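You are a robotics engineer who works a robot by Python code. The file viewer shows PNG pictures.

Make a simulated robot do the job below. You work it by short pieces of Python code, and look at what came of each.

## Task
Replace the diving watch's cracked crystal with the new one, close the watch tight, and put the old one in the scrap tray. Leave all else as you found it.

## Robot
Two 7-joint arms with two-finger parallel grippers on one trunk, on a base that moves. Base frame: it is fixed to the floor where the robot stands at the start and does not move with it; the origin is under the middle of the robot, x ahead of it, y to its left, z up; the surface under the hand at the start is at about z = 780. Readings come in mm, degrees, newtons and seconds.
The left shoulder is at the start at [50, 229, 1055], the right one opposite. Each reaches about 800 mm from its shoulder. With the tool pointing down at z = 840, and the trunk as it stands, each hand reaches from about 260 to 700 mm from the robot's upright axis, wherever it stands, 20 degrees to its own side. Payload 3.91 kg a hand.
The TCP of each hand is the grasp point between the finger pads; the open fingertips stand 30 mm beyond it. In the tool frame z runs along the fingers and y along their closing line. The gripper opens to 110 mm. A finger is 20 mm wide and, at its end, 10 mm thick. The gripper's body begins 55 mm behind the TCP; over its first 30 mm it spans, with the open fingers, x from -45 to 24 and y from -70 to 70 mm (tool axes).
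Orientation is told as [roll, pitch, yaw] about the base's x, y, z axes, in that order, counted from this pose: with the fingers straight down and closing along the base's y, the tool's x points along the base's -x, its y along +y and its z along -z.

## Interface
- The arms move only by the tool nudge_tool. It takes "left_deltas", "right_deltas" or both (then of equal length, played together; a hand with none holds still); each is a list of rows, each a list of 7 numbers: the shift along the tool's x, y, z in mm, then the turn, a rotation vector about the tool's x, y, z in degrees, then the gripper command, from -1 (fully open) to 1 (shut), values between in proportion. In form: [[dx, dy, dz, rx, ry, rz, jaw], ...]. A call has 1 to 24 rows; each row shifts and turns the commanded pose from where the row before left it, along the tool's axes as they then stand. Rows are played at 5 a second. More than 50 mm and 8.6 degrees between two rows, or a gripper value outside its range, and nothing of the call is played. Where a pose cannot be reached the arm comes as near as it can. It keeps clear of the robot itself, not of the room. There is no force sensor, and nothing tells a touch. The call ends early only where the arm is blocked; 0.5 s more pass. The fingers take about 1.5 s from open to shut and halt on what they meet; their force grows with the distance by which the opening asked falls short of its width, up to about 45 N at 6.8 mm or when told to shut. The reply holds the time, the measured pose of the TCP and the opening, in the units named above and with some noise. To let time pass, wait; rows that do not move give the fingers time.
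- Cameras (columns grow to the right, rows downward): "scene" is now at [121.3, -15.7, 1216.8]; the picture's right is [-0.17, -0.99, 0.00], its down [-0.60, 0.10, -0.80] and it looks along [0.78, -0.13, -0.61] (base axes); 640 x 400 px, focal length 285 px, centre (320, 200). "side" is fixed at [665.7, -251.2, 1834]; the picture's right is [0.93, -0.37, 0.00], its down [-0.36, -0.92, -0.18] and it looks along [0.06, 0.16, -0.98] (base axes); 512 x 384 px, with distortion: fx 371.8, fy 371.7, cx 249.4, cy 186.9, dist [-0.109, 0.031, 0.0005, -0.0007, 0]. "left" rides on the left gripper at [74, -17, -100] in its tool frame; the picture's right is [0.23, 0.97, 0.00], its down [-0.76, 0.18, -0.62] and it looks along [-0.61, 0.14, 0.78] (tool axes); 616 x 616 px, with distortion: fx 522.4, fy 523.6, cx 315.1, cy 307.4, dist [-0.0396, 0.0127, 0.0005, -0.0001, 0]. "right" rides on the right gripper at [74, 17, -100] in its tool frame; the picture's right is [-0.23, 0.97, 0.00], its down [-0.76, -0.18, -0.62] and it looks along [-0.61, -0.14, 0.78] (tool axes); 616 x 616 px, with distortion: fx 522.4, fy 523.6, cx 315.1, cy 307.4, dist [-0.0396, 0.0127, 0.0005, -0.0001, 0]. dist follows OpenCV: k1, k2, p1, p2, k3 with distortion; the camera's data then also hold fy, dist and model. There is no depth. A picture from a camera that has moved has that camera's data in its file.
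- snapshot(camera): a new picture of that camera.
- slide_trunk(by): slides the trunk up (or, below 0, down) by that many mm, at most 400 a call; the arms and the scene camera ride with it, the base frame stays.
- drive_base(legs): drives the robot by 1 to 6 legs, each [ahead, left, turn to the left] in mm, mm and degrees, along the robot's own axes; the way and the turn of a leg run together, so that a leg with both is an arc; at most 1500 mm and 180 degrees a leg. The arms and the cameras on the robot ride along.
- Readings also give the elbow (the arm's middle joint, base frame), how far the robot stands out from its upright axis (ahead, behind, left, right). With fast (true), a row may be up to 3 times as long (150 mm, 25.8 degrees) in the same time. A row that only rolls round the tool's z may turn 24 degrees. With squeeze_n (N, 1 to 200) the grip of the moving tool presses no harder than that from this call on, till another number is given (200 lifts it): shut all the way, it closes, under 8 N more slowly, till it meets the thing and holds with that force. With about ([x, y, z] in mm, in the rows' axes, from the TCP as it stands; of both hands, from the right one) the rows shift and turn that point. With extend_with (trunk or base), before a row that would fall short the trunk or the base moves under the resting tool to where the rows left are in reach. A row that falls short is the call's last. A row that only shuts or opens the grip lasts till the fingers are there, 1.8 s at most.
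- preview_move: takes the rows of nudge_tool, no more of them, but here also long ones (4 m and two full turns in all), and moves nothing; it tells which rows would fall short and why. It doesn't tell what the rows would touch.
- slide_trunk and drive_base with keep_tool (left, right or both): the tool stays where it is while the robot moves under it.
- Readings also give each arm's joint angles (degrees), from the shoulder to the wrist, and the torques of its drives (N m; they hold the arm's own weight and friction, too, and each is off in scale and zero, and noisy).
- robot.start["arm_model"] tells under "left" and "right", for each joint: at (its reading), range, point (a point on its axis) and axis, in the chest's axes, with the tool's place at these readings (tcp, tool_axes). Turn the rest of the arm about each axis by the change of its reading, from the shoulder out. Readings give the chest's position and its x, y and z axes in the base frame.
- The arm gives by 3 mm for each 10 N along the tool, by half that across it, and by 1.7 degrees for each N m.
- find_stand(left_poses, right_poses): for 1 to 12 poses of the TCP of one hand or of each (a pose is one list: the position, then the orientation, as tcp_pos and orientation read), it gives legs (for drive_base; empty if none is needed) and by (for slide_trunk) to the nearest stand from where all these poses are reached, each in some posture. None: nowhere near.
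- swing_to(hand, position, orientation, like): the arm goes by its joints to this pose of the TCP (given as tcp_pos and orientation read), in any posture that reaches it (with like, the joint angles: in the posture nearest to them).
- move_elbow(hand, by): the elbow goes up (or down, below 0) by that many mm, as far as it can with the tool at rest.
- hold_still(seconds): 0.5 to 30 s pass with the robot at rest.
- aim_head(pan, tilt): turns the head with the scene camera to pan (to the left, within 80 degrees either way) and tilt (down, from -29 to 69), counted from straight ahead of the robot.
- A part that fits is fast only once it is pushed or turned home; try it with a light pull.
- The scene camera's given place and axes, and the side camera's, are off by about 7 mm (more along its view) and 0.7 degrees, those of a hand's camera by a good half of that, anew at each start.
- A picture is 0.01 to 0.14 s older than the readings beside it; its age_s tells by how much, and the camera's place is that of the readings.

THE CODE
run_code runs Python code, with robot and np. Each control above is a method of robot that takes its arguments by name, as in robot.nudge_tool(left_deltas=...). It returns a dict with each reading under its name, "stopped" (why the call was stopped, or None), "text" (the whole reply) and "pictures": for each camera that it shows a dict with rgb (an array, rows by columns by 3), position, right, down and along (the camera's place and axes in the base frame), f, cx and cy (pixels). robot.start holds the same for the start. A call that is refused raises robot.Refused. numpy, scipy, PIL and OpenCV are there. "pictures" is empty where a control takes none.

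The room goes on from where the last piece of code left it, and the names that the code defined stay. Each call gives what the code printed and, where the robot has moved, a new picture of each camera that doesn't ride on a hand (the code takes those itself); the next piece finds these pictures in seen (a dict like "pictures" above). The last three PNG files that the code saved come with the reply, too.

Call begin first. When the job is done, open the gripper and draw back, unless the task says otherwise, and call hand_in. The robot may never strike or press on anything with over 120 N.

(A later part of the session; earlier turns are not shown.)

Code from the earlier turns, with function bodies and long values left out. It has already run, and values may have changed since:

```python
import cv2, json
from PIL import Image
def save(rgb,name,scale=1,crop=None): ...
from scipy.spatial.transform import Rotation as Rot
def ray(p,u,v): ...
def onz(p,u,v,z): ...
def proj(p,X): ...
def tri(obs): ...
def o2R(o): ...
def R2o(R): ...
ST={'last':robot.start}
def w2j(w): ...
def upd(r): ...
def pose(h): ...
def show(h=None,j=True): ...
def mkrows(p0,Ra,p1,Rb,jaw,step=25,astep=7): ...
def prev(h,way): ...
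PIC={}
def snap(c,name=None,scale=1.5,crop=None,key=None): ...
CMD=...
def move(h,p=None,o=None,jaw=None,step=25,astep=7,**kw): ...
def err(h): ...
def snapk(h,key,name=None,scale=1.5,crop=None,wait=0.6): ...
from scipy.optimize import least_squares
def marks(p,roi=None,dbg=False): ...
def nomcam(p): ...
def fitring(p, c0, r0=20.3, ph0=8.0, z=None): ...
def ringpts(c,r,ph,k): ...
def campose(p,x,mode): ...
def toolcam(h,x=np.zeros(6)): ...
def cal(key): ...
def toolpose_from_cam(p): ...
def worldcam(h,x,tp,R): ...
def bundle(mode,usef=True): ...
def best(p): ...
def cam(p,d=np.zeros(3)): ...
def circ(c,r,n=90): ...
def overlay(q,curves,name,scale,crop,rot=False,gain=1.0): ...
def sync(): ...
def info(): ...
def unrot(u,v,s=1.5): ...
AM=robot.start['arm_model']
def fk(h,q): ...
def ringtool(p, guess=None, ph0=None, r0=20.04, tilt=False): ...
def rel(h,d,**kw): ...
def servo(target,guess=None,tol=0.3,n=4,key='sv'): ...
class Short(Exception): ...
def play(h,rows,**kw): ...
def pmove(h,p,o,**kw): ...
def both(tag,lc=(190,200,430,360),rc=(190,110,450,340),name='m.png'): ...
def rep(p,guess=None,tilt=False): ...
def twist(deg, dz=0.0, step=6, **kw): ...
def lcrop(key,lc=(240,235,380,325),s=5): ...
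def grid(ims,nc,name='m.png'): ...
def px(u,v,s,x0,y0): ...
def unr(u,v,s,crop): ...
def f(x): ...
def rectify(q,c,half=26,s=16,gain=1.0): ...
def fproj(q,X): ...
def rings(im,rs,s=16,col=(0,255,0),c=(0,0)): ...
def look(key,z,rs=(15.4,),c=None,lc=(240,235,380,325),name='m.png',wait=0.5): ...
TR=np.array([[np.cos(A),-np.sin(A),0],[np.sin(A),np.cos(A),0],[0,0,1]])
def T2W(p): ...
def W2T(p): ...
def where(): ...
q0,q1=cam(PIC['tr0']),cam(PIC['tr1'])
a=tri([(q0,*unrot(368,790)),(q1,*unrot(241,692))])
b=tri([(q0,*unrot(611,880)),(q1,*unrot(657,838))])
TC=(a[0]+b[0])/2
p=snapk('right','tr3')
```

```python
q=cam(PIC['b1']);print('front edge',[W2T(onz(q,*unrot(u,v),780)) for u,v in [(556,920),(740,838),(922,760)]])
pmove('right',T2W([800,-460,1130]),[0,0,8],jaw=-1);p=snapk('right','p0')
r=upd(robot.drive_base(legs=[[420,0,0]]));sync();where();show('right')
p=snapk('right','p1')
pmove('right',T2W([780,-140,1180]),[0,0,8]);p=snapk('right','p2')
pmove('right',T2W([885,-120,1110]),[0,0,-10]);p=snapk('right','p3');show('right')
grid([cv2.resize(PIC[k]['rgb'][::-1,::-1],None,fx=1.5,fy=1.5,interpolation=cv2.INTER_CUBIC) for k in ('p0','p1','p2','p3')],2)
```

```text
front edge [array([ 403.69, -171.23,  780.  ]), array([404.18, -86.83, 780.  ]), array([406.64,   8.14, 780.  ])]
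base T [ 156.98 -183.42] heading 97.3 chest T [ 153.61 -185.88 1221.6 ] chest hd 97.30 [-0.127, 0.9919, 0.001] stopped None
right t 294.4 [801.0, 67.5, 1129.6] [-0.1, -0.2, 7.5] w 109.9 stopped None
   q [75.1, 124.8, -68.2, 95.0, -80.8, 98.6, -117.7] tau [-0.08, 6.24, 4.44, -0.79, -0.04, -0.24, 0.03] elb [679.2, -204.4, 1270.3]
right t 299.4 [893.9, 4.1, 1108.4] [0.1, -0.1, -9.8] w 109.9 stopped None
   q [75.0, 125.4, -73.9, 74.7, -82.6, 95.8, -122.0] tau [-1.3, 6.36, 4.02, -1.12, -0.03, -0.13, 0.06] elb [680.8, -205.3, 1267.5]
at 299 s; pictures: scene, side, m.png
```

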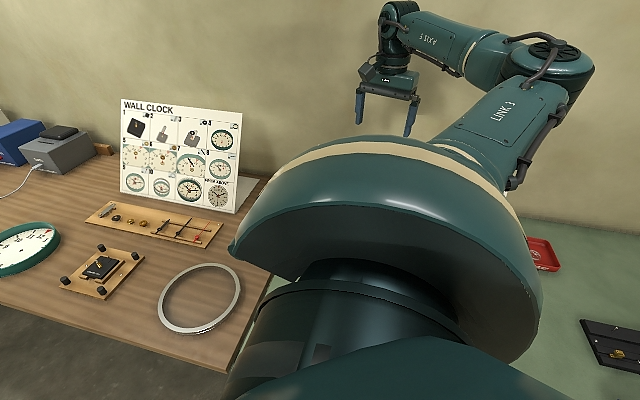

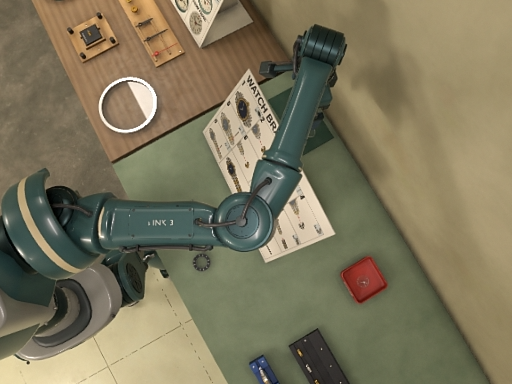

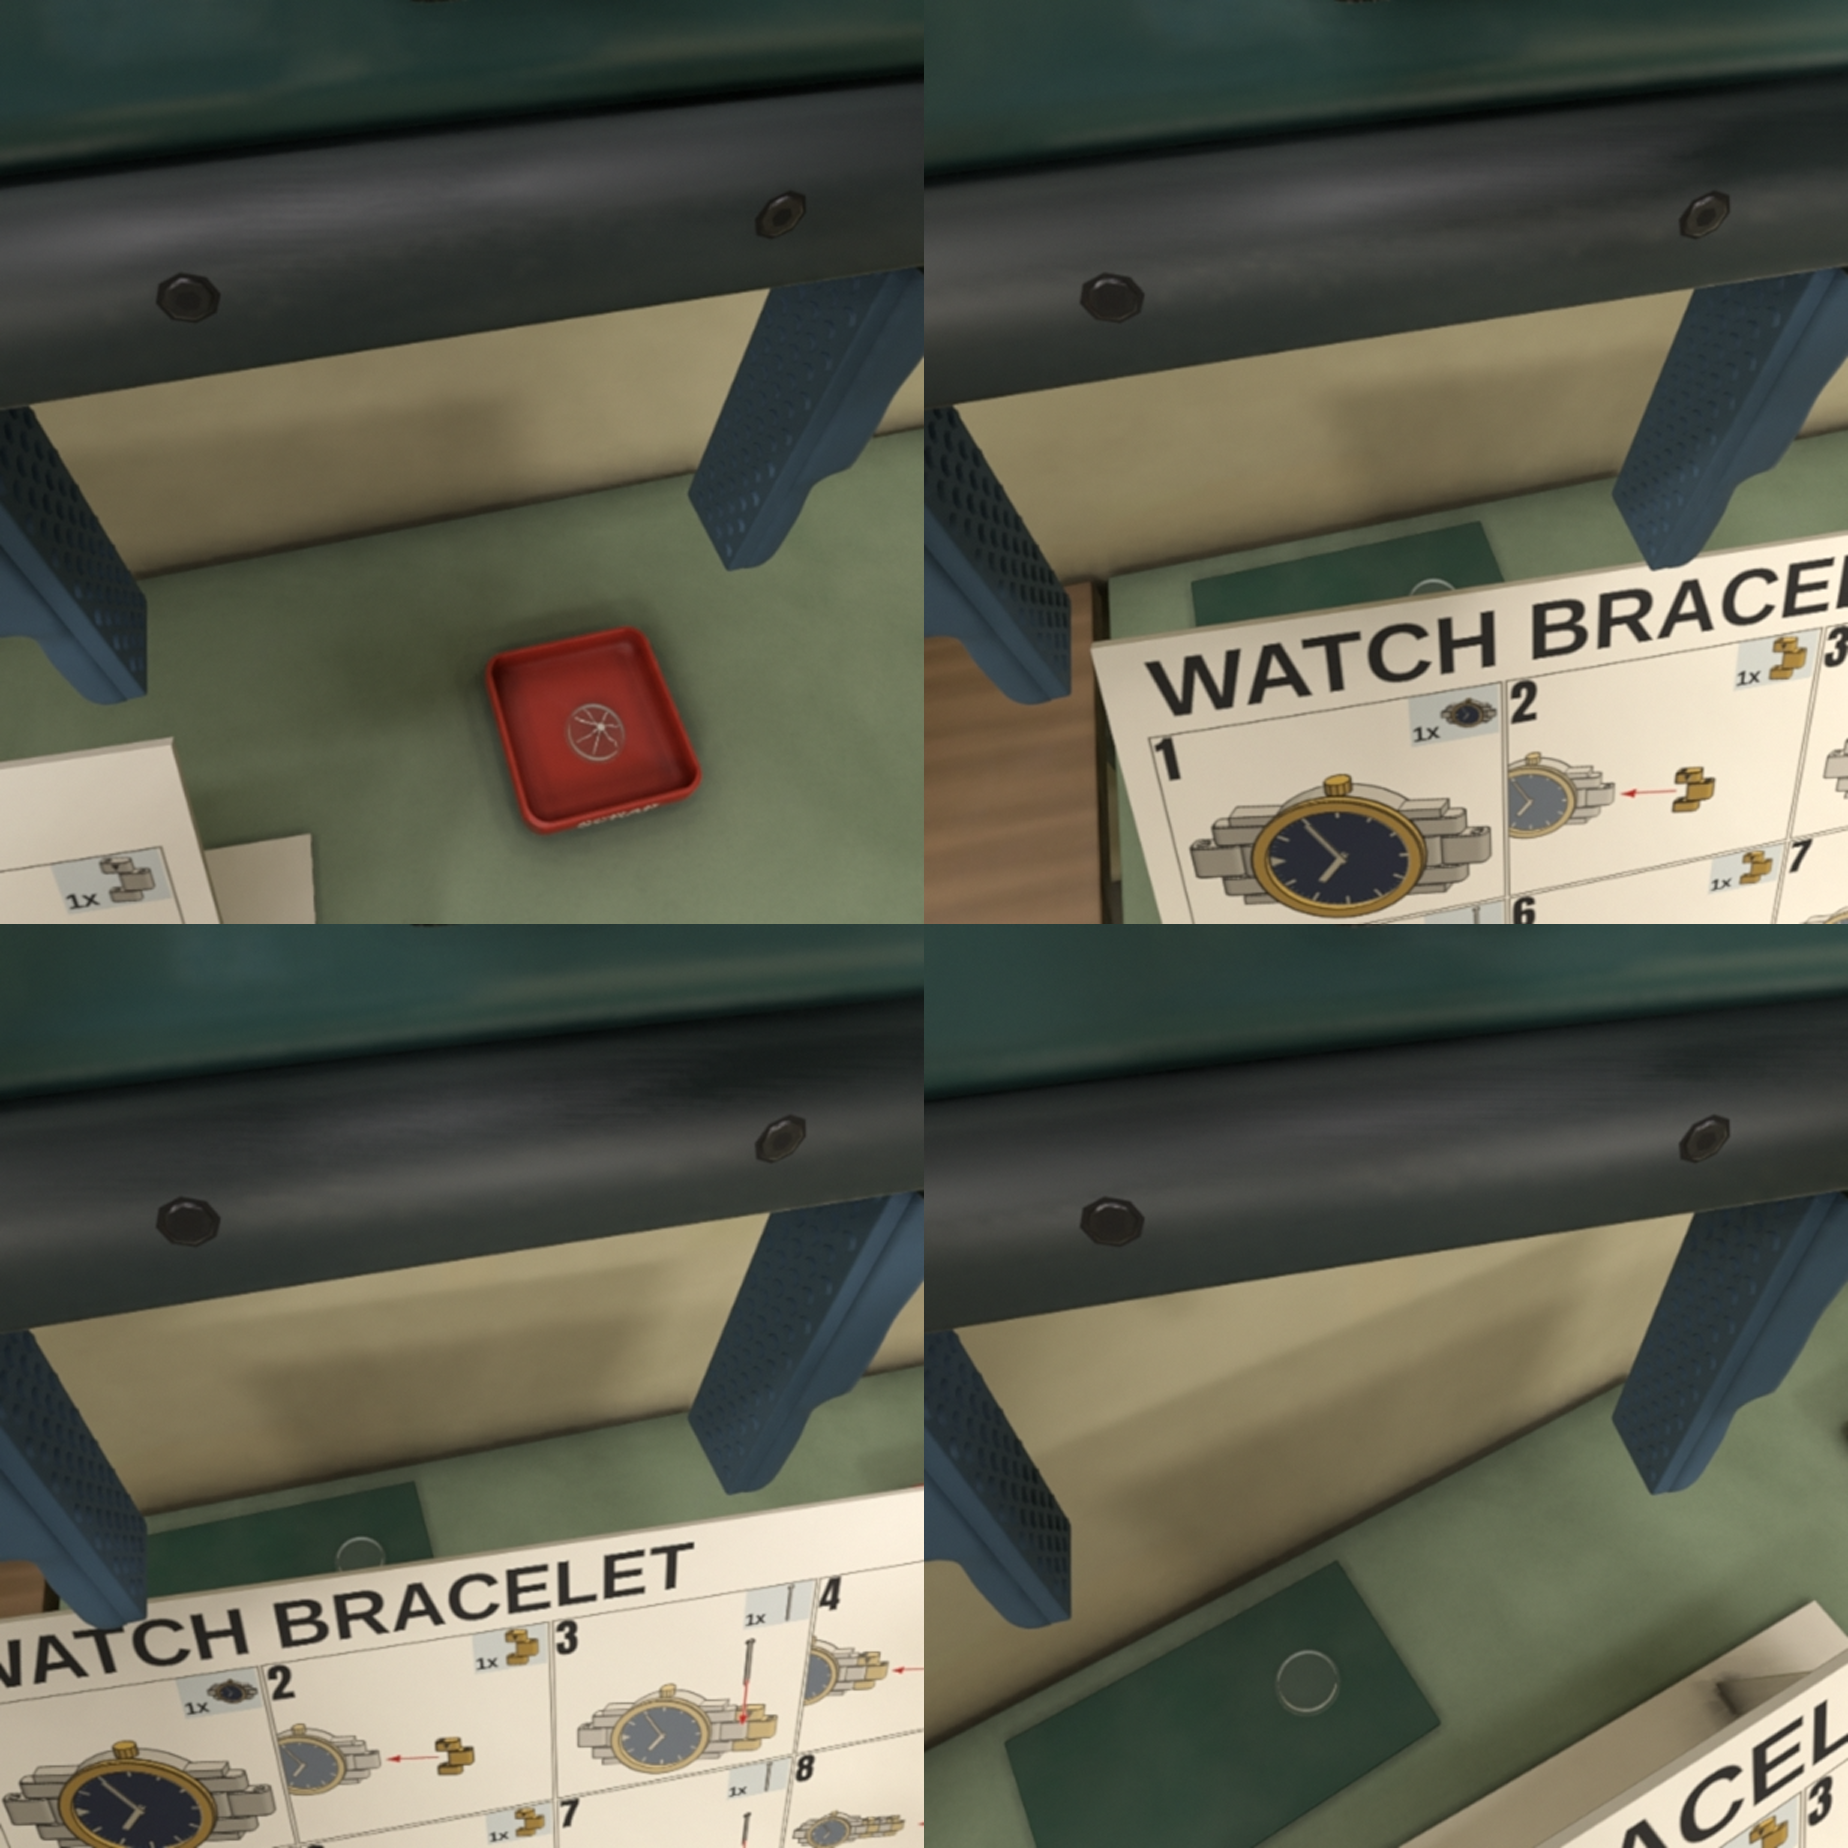

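```python
obs={'p0':[(0,762),(172,738)],'p1':[(1093-924,643),(1848-924-2,532)],'p2':[(0,1618-924),(922,1486-924)],'p3':[(1530-924,1846-924),(1846-924,1652-924)]}
def fe(x):
    res=[]
    a=T2W([x[0],0,x[2]]);d=T2W([x[1],1,0]);d/=np.linalg.norm(d)
    for k in obs:
        for u,v in obs[k]:
            o,r_=ray(cam(PIC[k]),*unrot(u,v));n=np.cross(d,r_);res.append((a-o)@n/np.linalg.norm(n))
    return res
s=least_squares(fe,[830,0.06,1038]);print('poster edge X0,slope,z',s.x,s.fun);PE=s.x
print('ends',W2T(onz(cam(PIC['p0']),*unrot(172,738),PE[2])),W2T(onz(cam(PIC['p1']),*unrot(169,643),PE[2])))
q=cam(PIC['p3']);print('base plate',W2T(onz(q,*unrot(1815-924,1602-924),784)),W2T(onz(q,*unrot(1405-924,1846-924),784)))
NC=onz(q,*unrot(1307-924,1681-924),786);print('crystal',W2T(NC),NC,'mat corner',W2T(onz(q,*unrot(1338-924,1561-924),781)),'rear',W2T(onz(q,*unrot(1300-924,1545-924),780)))
lo=np.array(AM['right']['range'])[:,0];hi=np.array(AM['right']['range'])[:,1]
E0,E1=np.array([PE[0]-400*PE[1],-400,PE[2]]),np.array([PE[0]+30*PE[1],30,PE[2]])
def segd(a,b):
    t=np.linspace(0,1,61)[:,None];P_=a+(b-a)*t;d=E1-E0;u=np.clip((P_-E0)@d/(d@d),0,1);D=np.linalg.norm(P_-E0-u[:,None]*d,axis=1);return D.min(),D.argmin()/60
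def armT(q,chestT,hd):
    t,R,pts=fk('right',q);Rz=Rot.from_euler('z',hd-7.9,degrees=True).as_matrix()
    return Rz@t+chestT,Rz@R,pts@Rz.T+chestT
from scipy.optimize import minimize
def bestposture(chestT,hd,tgt,yaw,pitch=0,q0=(100,100,-160,45,-90,45,-150)):
    Rt=TR.T@o2R([0,pitch,yaw])
    def con(q):
        t,R,_=armT(q,chestT,hd);return np.r_[(t-tgt)/100,Rot.from_matrix(R@Rt.T).as_rotvec()]
    def ob(q):
        _,_,p=armT(q,chestT,hd);return -p[3][2]/100
    s=minimize(ob,np.clip(q0,lo+4,hi-4),constraints={'type':'eq','fun':con},bounds=list(zip(lo+3,hi-3)),method='SLSQP',options={'maxiter':300,'ftol':1e-8})
    _,_,p=armT(s.x,chestT,hd);return s.x,np.abs(con(s.x)).max(),segd(p[3],p[5]),p[3]
tg=W2T(NC);tg[2]=813.5
for X in (185,200,210):
  for z in (1170,1220,1270):
    for Y in (-170,):
        q_,c,d,el=bestposture(np.array([X,Y,z]),97.9,tg,-15);print(X,Y,z,q_.round(0),'%.3f'%c,np.round(d,2),el)
```

```text
poster edge X0,slope,z [ 832.6     0.07 1042.18] [ 0.16  0.    0.08 -0.35 -0.03  0.19  0.44 -0.49]
ends [ 804.5  -394.81 1042.18] [ 834.39   23.88 1042.18]
base plate [ 842.19 -394.89  784.  ] [ 861.52 -125.49  784.  ]
crystal [ 954.25 -122.1   786.  ] [961.98  10.21 786.  ] mat corner [1008.81 -171.81  781.  ] rear [1030.19 -157.43  780.  ]
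185 -170 1170 [   1.   99.  -92.   52.   -0.   46. -157.] 0.000 [53.82  0.58] [ 723.5  -121.21 1196.3 ]
185 -170 1220 [  49.   89. -141.   43.    3.   46. -159.] 0.000 [53.85  0.58] [ 723.71 -116.78 1196.47]
185 -170 1270 [  -1.   77.  -89.   27.   -0.   50. -157.] 0.000 [45.8   0.57] [ 711.63 -121.17 1181.13]
200 -170 1170 [   1.  101.  -91.   59.   -0.   42. -157.] 0.000 [62.   0.6] [ 736.87 -121.24 1211.25]
200 -170 1220 [ 116.  116. -144.   51.  -79.   60. -130.] 0.000 [37.25  0.53] [ 713.5  -224.39 1151.81]
200 -170 1270 [  -2.   82.  -88.   39.   -0.   44. -157.] 0.000 [59.89  0.6 ] [ 733.24 -121.23 1207.39]
210 -170 1170 [   1.  103.  -91.   63.   -0.   40. -157.] 0.000 [66.93  0.6 ] [ 745.57 -121.26 1219.99]
210 -170 1220 [ 107.  114. -144.   55.  -72.   55. -128.] 0.000 [48.22  0.53] [ 726.99 -225.58 1171.02]
210 -170 1270 [  -2.   84.  -88.   44.   -0.   40. -157.] 0.000 [66.93  0.6 ] [ 745.56 -121.26 1219.98]
at 299 s; pictures: none, as the robot has not moved
```

```python
pmove('right',T2W([860,-120,1160]),[0,0,-15],jaw=w2j(44))
r=upd(robot.slide_trunk(by=1170-ST['last']['chest position'][2]));sync();where()
def goto_base(X,Y,hd):
    x,y,h=ST['last']['robot x, y, heading'];d=T2W([X,Y,0])[:2]-[x,y];c,s_=np.cos(np.radians(h)),np.sin(np.radians(h))
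    legs=[[float(c*d[0]+s_*d[1]),float(-s_*d[0]+c*d[1]),0.]]
    if abs(hd-h)>0.8: legs.append([0,0,float(hd-h)])
    r=upd(robot.drive_base(legs=legs));sync();where();return r
t0=ST['last']['time_s'];goto_base(182,-172,97.9);print(ST['last']['time_s']-t0);show('right')
```

```text
base T [ 155.53 -184.43] heading 97.2 chest T [ 153.38 -184.63 1168.6 ] chest hd 97.30 [-0.127, 0.9919, 0.0001] stopped None
base T [ 179.74 -172.94] heading 97.3 chest T [ 180.1  -171.78 1168.9 ] chest hd 97.30 [-0.127, 0.9919, 0.0] stopped None
1.599999999999966
right t 303.4 [894.7, 16.1, 1102.6] [-0.1, 0.1, -14.9] w 49.9 stopped None
   q [70.1, 128.9, -66.3, 79.2, -79.1, 100.0, -113.9] tau [-2.26, 8.15, 4.43, -0.88, 0.04, -0.09, 0.14] elb [693.2, -202.5, 1239.4]
at 303 s; pictures: scene, side
```

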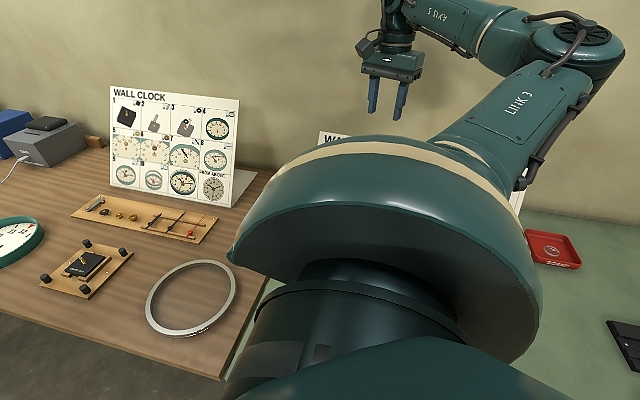

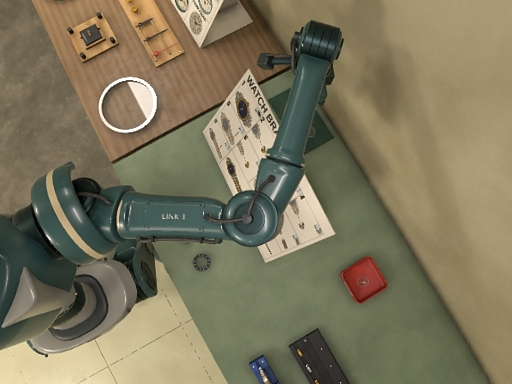

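```python
t0=ST['last']['time_s'];goto_base(205,-172,97.5);print(ST['last']['time_s']-t0);show('right')
p=snap('side','s.png',6,(90,200,240,340))
def clear():
    r=ST['last'];hd=np.degrees(np.arctan2(r['chest axes'][0][1],r['chest axes'][0][0]))
    t,R,p=armT(r['right_joint angles'],W2T(r['chest position']),hd)
    d=segd(p[3],p[5]);print('tcpT',W2T(r['right_tcp_pos']),r['right_orientation'],'elbowT',p[3],'chest',W2T(r['chest position']),'clear',np.round(d,2),'q',r['right_joint angles'])
    return d[0]
clear()
```

```text
base T [ 205.42 -172.67] heading 97.1 chest T [ 204.45 -172.34 1169.3 ] chest hd 97.30 [-0.127, 0.9919, 0.0] stopped None
1.2000000000000455
right t 304.6 [919.4, 19.8, 1102.9] [0.0, 0.1, -15.0] w 43.5 stopped None
   q [70.1, 128.9, -66.3, 79.3, -79.1, 100.0, -113.9] tau [-1.62, 6.14, 4.17, -1.3, -0.11, -0.21, 0.05] elb [718.9, -194.3, 1240.6]
tcpT [ 913.4  -106.75 1102.9 ] [0.0, 0.1, -15.0] elbowT [ 684.93 -294.32 1238.22] chest [ 204.45 -172.34 1169.3 ] clear [221.49   0.33] q [70.1, 128.9, -66.3, 79.3, -79.1, 100.0, -113.9]
at 305 s; pictures: scene, side, s.png
```

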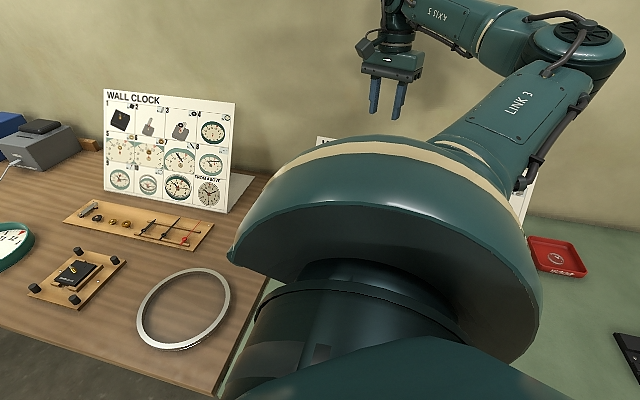

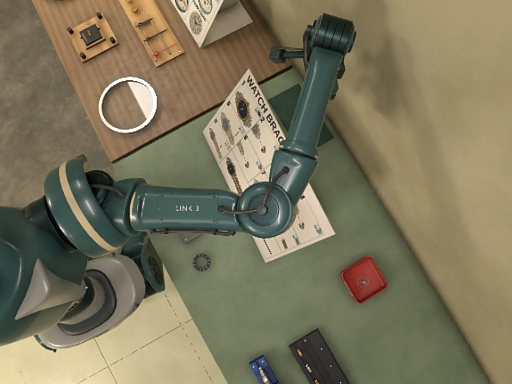

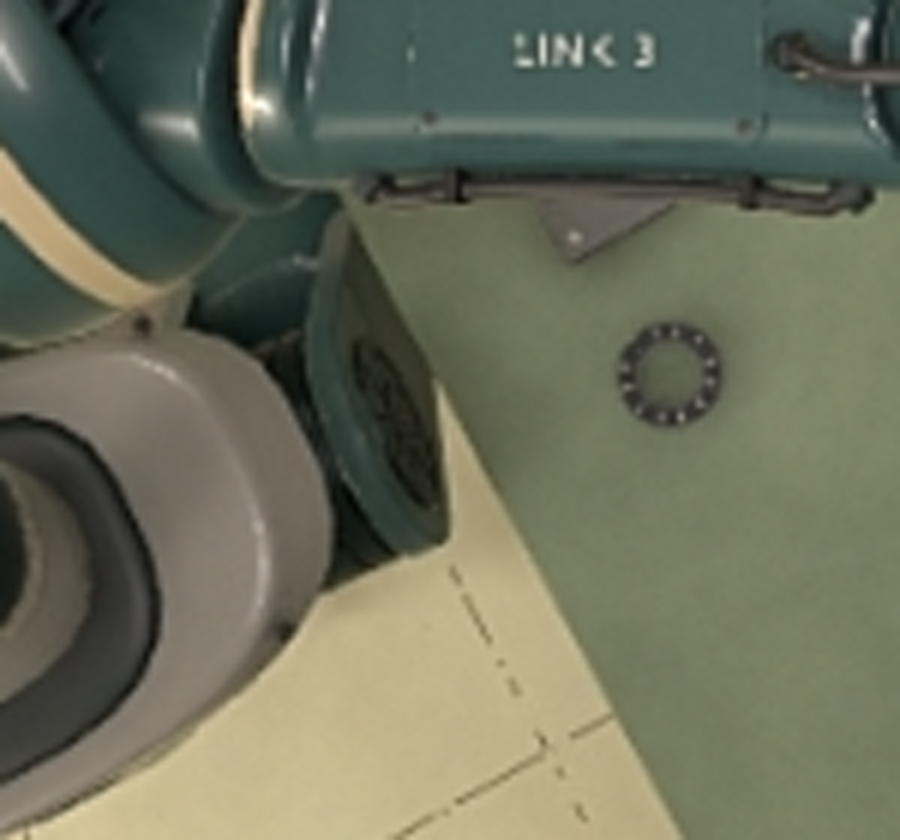

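```python
pmove('right',T2W([950,-122,1090]),[0,0,-20]);clear()
for i in range(2):
    r=upd(robot.move_elbow(hand='right',by=120));print([l for l in r['text'].split('\n') if 'elbow' in l and 'left' not in l],r['stopped']);clear();err('right')
```

```text
tcpT [ 948.96 -121.08 1089.7 ] [-0.1, -0.2, -19.8] elbowT [ 696.02 -277.78 1235.12] chest [ 204.35 -172.32 1169.3 ] clear [211.17   0.32] q [68.9, 125.3, -68.5, 68.5, -80.4, 98.1, -116.7]
['right_elbow: [694.6, -115.4, 1352.4]'] None
tcpT [ 948.65 -121.14 1089.6 ] [-0.1, -0.3, -19.8] elbowT [ 669.86 -210.15 1352.46] chest [ 204.27 -172.21 1169.6 ] clear [262.02   0.8 ] q [25.5, 133.9, -79.0, 68.8, -35.2, 72.9, -132.2]
right cmd [ 957.75    9.73 1090.  ] [  0.   0. -20.] meas-cmd [-1.45  0.67 -0.4 ] [-0.2  -0.25  0.2 ]
['right_elbow: [674.1, -38.6, 1375.7]'] None
tcpT [ 948.77 -121.05 1089.4 ] [-0.1, -0.3, -19.8] elbowT [ 663.83 -128.01 1375.79] chest [ 204.65 -171.66 1166.7 ] clear [263.88   0.87] q [0.6, 136.0, -88.0, 68.7, -2.4, 67.1, -150.5]
right cmd [ 957.75    9.73 1090.  ] [  0.   0. -20.] meas-cmd [-1.35  0.77 -0.6 ] [-0.2  -0.25  0.2 ]
at 308 s; pictures: scene, side
```

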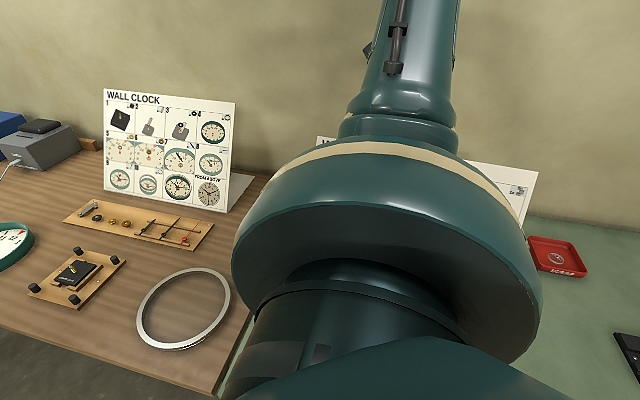

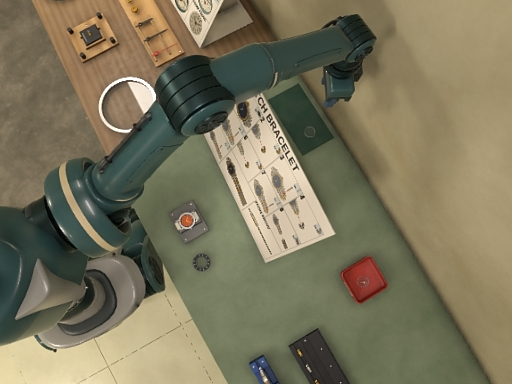

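```python
for z in (1050,1010,970,930):
    pmove('right',T2W([952,-122,z]),None,step=15);d=clear()
    if d<100: break
p=snapk('right','n0');save(p['rgb'][::-1,::-1],'m.png',1.5)
```

```text
tcpT [ 951.66 -122.06 1048.1 ] [-0.1, -0.3, -19.8] elbowT [ 676.87 -131.34 1360.59] chest [ 204.71 -171.97 1166.8 ] clear [230.43   0.88] q [1.5, 132.3, -88.0, 70.3, -3.6, 61.9, -149.9]
tcpT [ 954.18 -121.3  1010.1 ] [-0.1, -0.5, -19.8] elbowT [ 688.71 -128.92 1344.46] chest [ 204.51 -171.94 1166.7 ] clear [198.92   0.88] q [0.8, 128.6, -88.2, 71.4, -2.9, 57.0, -150.2]
tcpT [ 953.42 -121.7   970.9 ] [-0.1, -0.5, -19.8] elbowT [ 701.13 -130.49 1325.31] chest [ 204.61 -171.95 1166.7 ] clear [168.04   0.87] q [1.4, 124.4, -88.3, 71.8, -3.8, 52.4, -149.7]
tcpT [ 950.59 -121.71  931.  ] [0.1, -0.3, -19.8] elbowT [ 712.64 -127.74 1304.38] chest [ 204.71 -171.97 1166.7 ] clear [138.56   0.83] q [0.4, 120.0, -88.4, 71.7, -2.7, 48.1, -150.3]
at 313 s; pictures: scene, side, m.png
```

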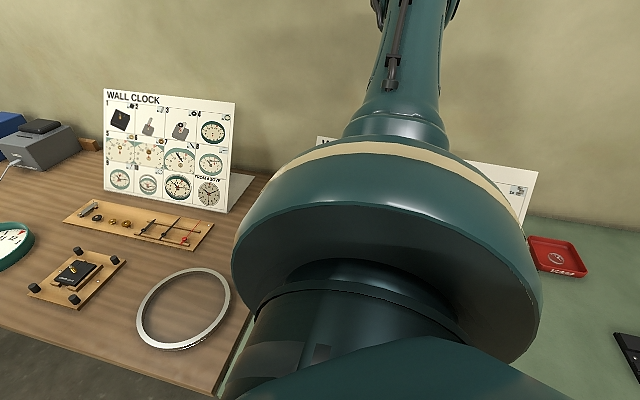

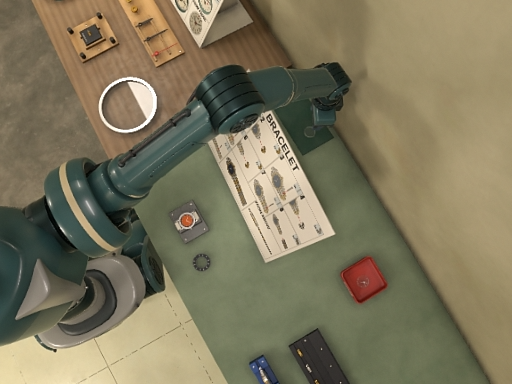

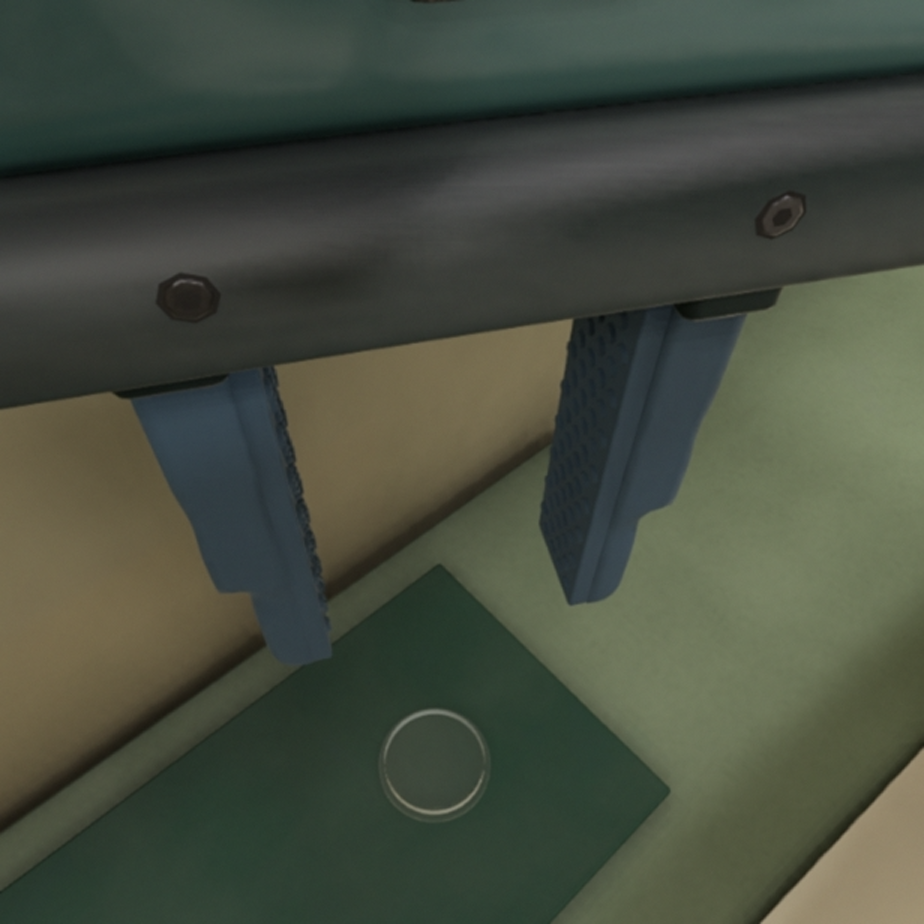

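```python
q=cam(PIC['n0']);NC=onz(q,*unrot(434,762),786.5);print(NC,W2T(NC))
for i,z in enumerate((890,860,840)):
    pmove('right',[NC[0],NC[1],z],None,step=10);d=clear();snapk('right','n%d'%(i+1))
    if d<70: break
grid([rings(rectify(cam(PIC[k]),[NC[0],NC[1],786.5],gain=1.5),[15.3]) for k in ('n0','n1','n2','n3')],2)
```

```text
[963.1   11.31 786.5 ] [ 955.51 -121.17  786.5 ]
tcpT [ 955.75 -119.5   891.8 ] [-0.1, -0.4, -19.9] elbowT [ 725.4  -127.92 1274.53] chest [ 204.61 -171.95 1166.7 ] clear [112.73   0.75] q [0.6, 114.0, -88.1, 68.3, -3.5, 45.5, -149.7]
tcpT [ 954.27 -120.7   860.8 ] [0.0, -0.4, -19.9] elbowT [ 732.53 -128.   1252.9 ] chest [ 204.62 -171.86 1166.7 ] clear [92.58  0.7 ] q [0.8, 109.8, -88.2, 66.4, -3.9, 43.3, -149.5]
tcpT [ 954.52 -120.34  839.6 ] [-0.2, -0.2, -19.8] elbowT [ 736.83 -128.36 1237.16] chest [ 204.82 -171.88 1166.7 ] clear [80.6   0.67] q [1.1, 106.8, -88.6, 64.4, -4.0, 42.2, -149.6]
at 318 s; pictures: scene, side, m.png
```

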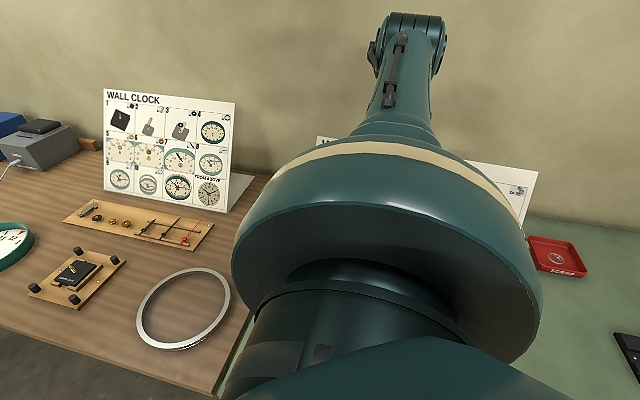

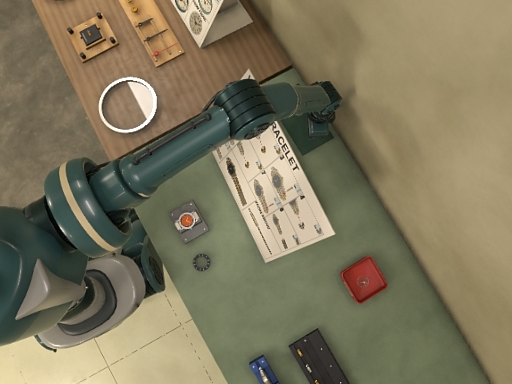

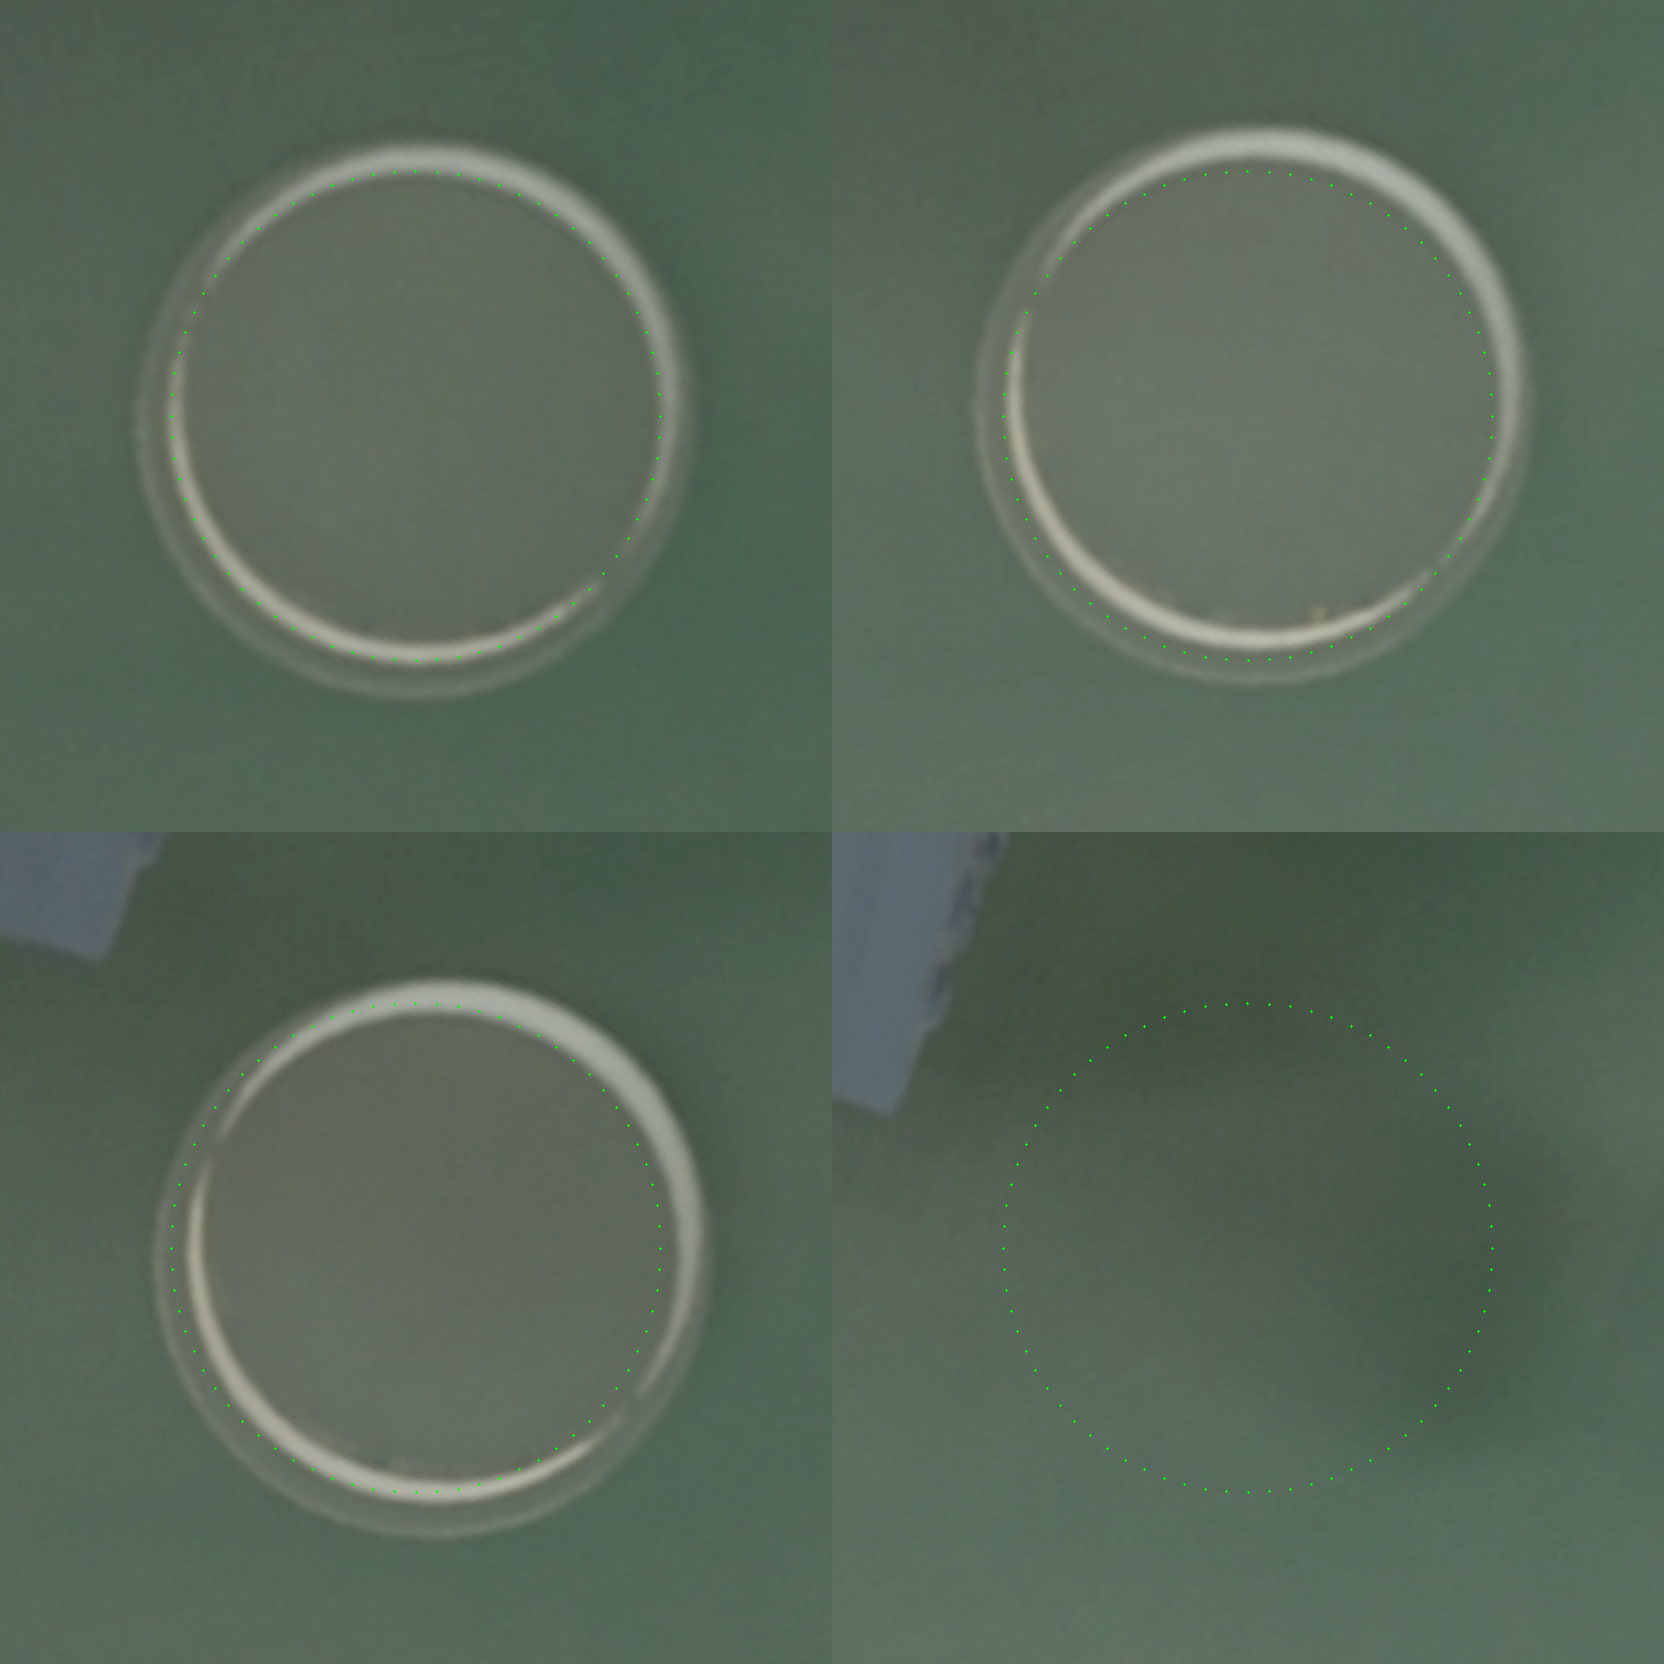

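```python
p=snapk('right','n3b',wait=0)
grid([cv2.resize(PIC[k]['rgb'][::-1,::-1],None,fx=1.5,fy=1.5,interpolation=cv2.INTER_CUBIC) for k in ('n2','n3','n3b')],2)
print(ST['last']['right_joint torques'],best(p)[0]);err('right')
save(snap('side')['rgb'],'s.png',8,(250,70,350,170))
```

```text
[0.7, 21.4, -0.03, -4.22, -0.01, -0.12, 0.02] [961.75  11.84 839.81]
right cmd [963.1   11.31 840.  ] [  0.   0. -20.] meas-cmd [-1.2   0.69 -0.1 ] [-0.23 -0.34  0.2 ]
at 318 s; pictures: m.png, s.png
```

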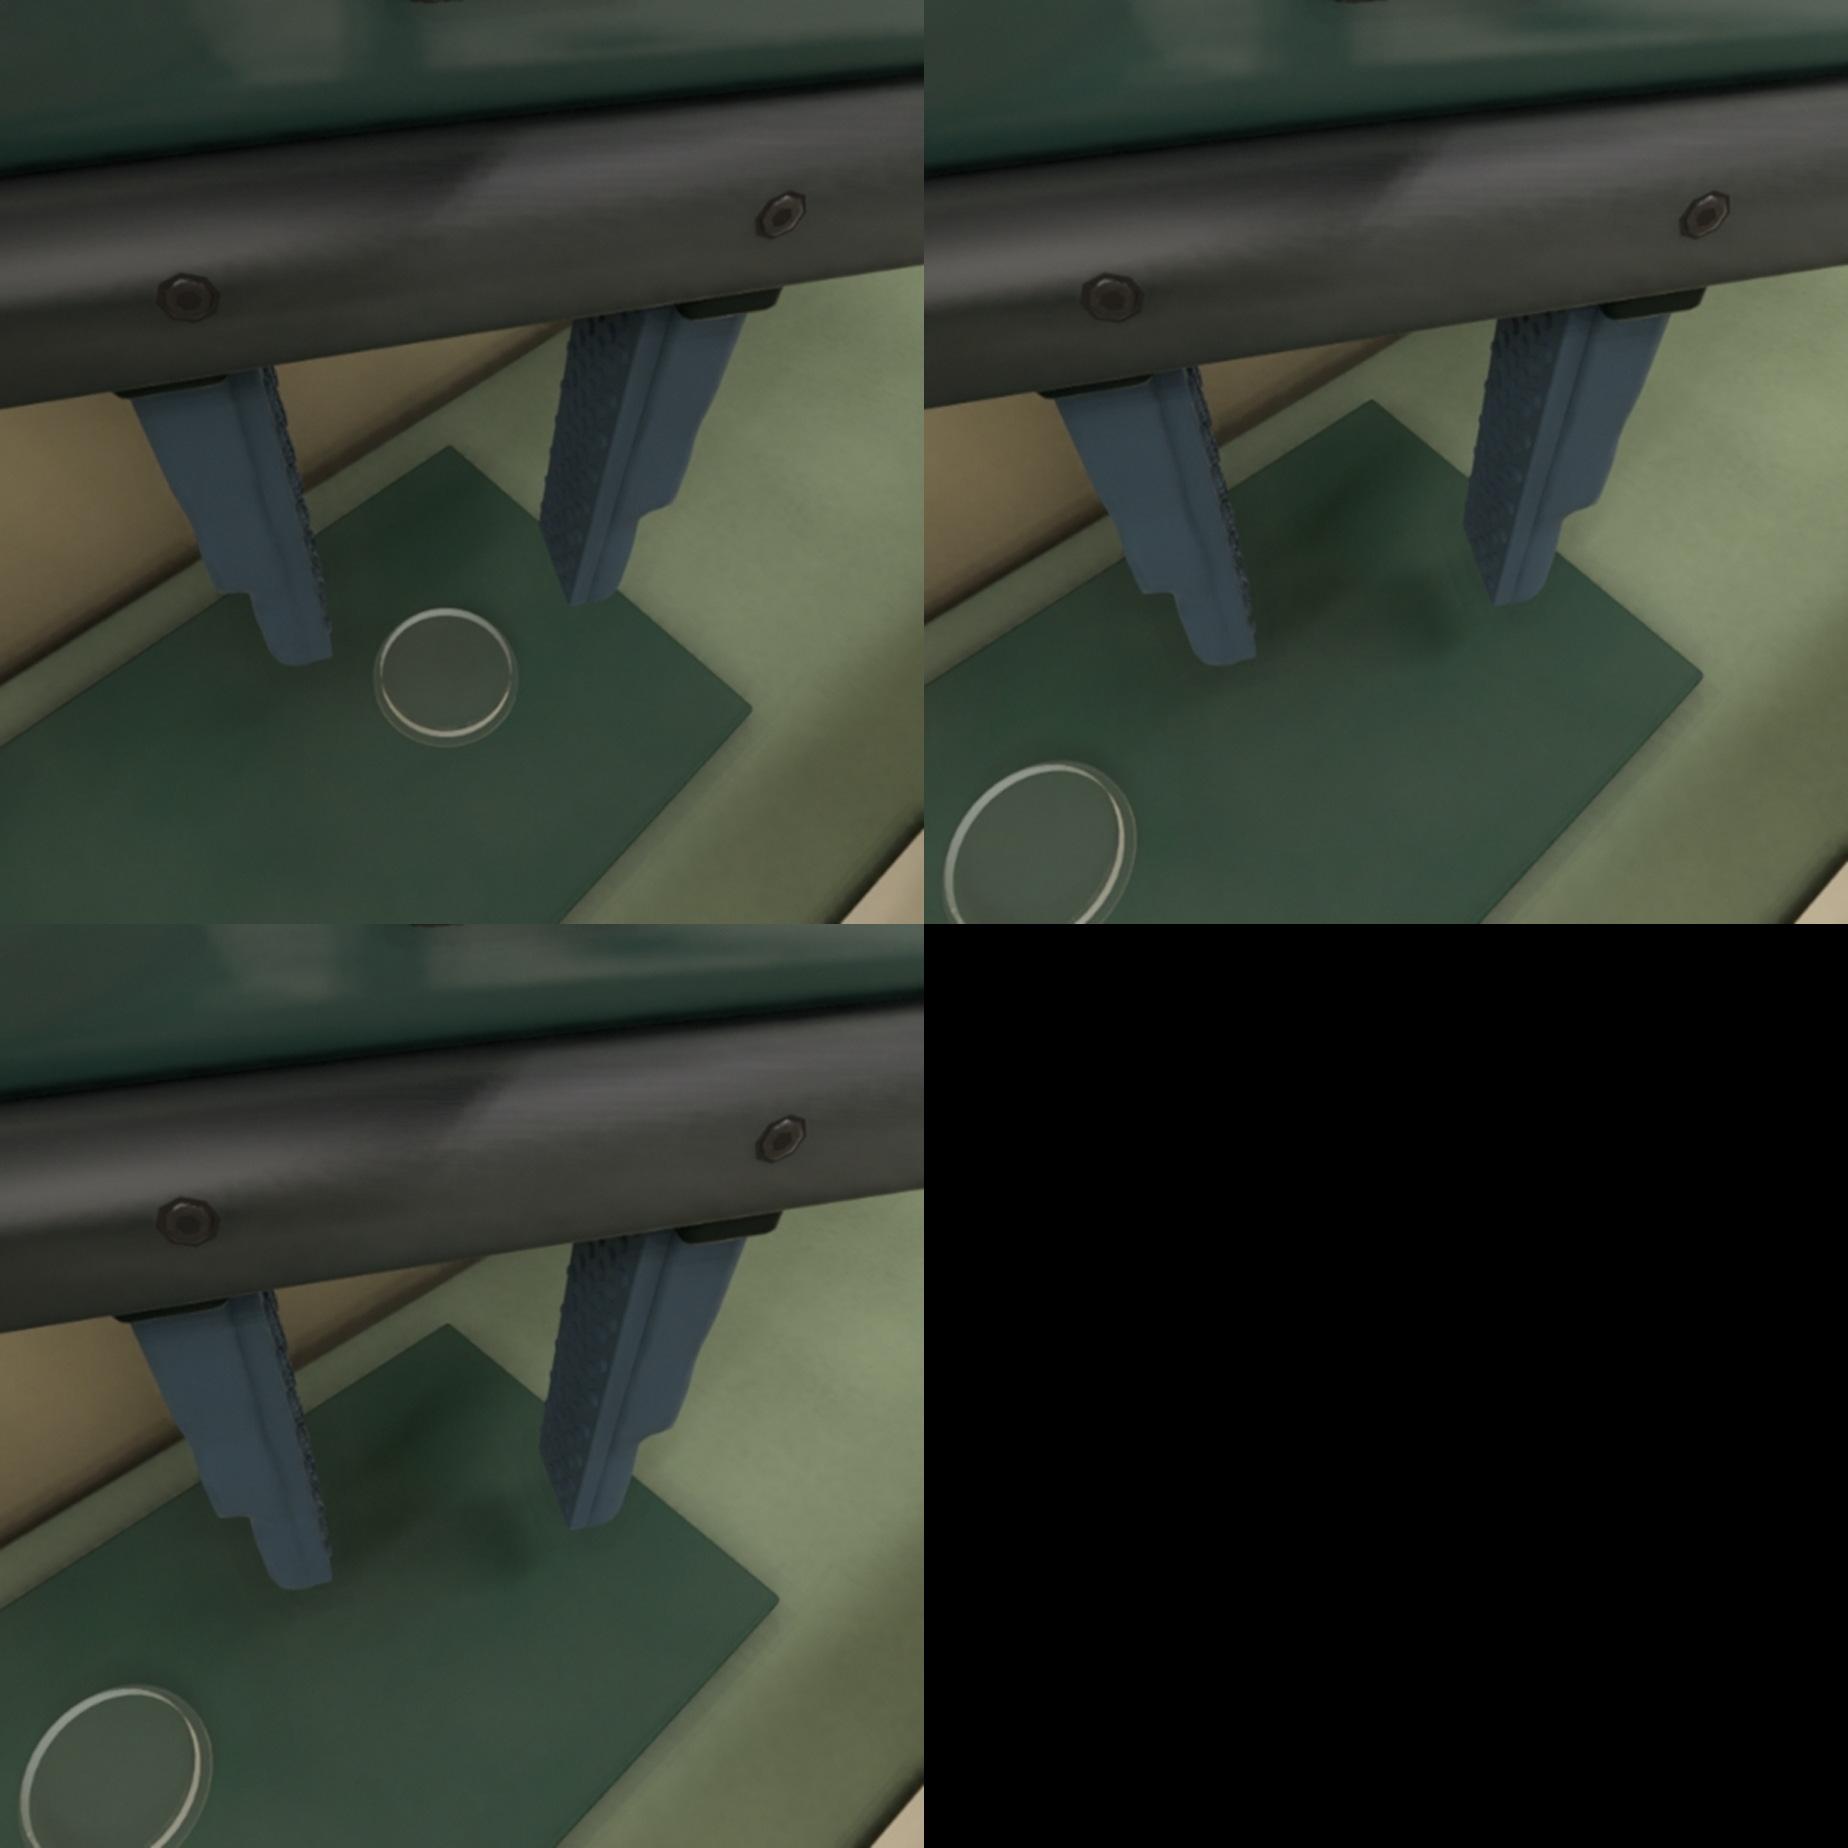

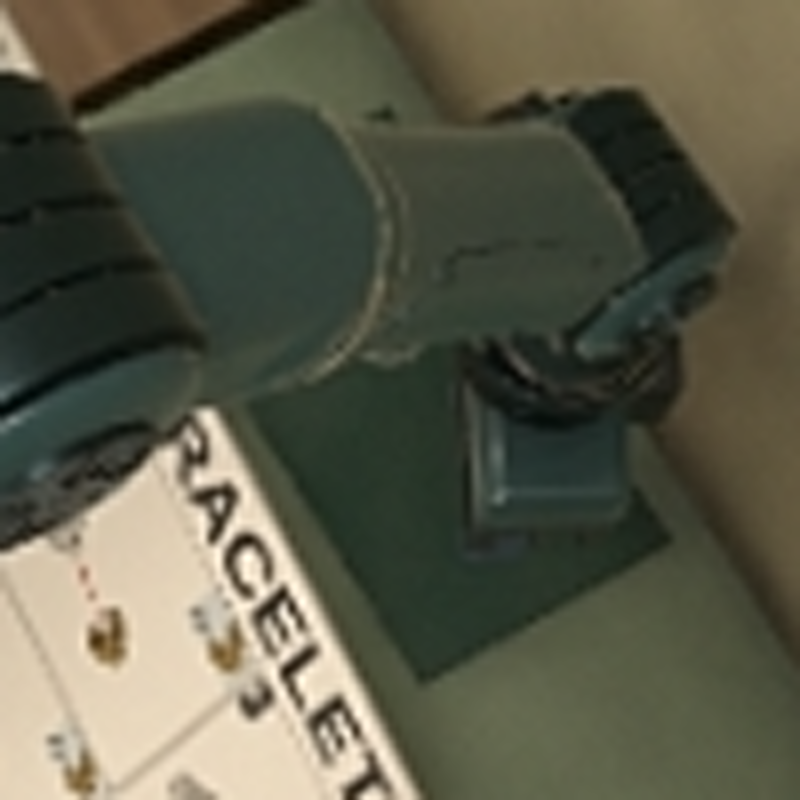

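```python
q=cam(PIC['n3b']);NC=onz(q,*unrot(108,1770-924),786.5);print(NC,W2T(NC))
Image.fromarray(rings(rectify(q,[NC[0],NC[1],786.5],gain=1.5),[15.3])).save('m.png')
tg=W2T(NC);tg[2]=813.5
for X,Y in [(204.7,-172),(204.7,-140),(204.7,-100),(204.7,-70),(212,-172),(212,-140),(212,-100)]:
    q_,c,d,el=bestposture(np.array([X,Y,1167]),97.3,tg,-20,q0=ST['last']['right_joint angles']);print(X,Y,q_.round(0),'%.3f'%c,np.round(d,2),el)
```

```text
[960.31  86.15 786.5 ] [963.03 -46.66 786.5 ]
204.7 -172 [ -41.  104.  -48.   55.    0.   45. -144.] 0.000 [60.52  0.58] [ 739.57  -79.51 1202.  ]
204.7 -140 [ -27.  102.  -63.   57.   -0.   44. -147.] 0.000 [61.84  0.58] [ 741.27  -65.85 1205.66]
204.7 -100 [  -6.  101.  -84.   58.   -0.   43. -151.] 0.000 [62.33  0.58] [ 742.16  -49.06 1207.52]
204.7 -70 [  10.  101. -100.   57.   -0.   44. -155.] 0.000 [61.86  0.58] [ 741.92  -36.52 1207.02]
212 -172 [ -38.  105.  -51.   58.   -0.   43. -144.] 0.000 [64.44  0.58] [ 745.92  -79.03 1209.  ]
212 -140 [ -25.  103.  -65.   60.   -0.   42. -147.] 0.000 [65.7   0.58] [ 747.61  -65.56 1212.44]
212 -100 [  -6.  102.  -84.   61.   -0.   42. -151.] 0.000 [66.13  0.6 ] [ 748.51  -49.03 1214.19]
at 318 s; pictures: m.png
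```

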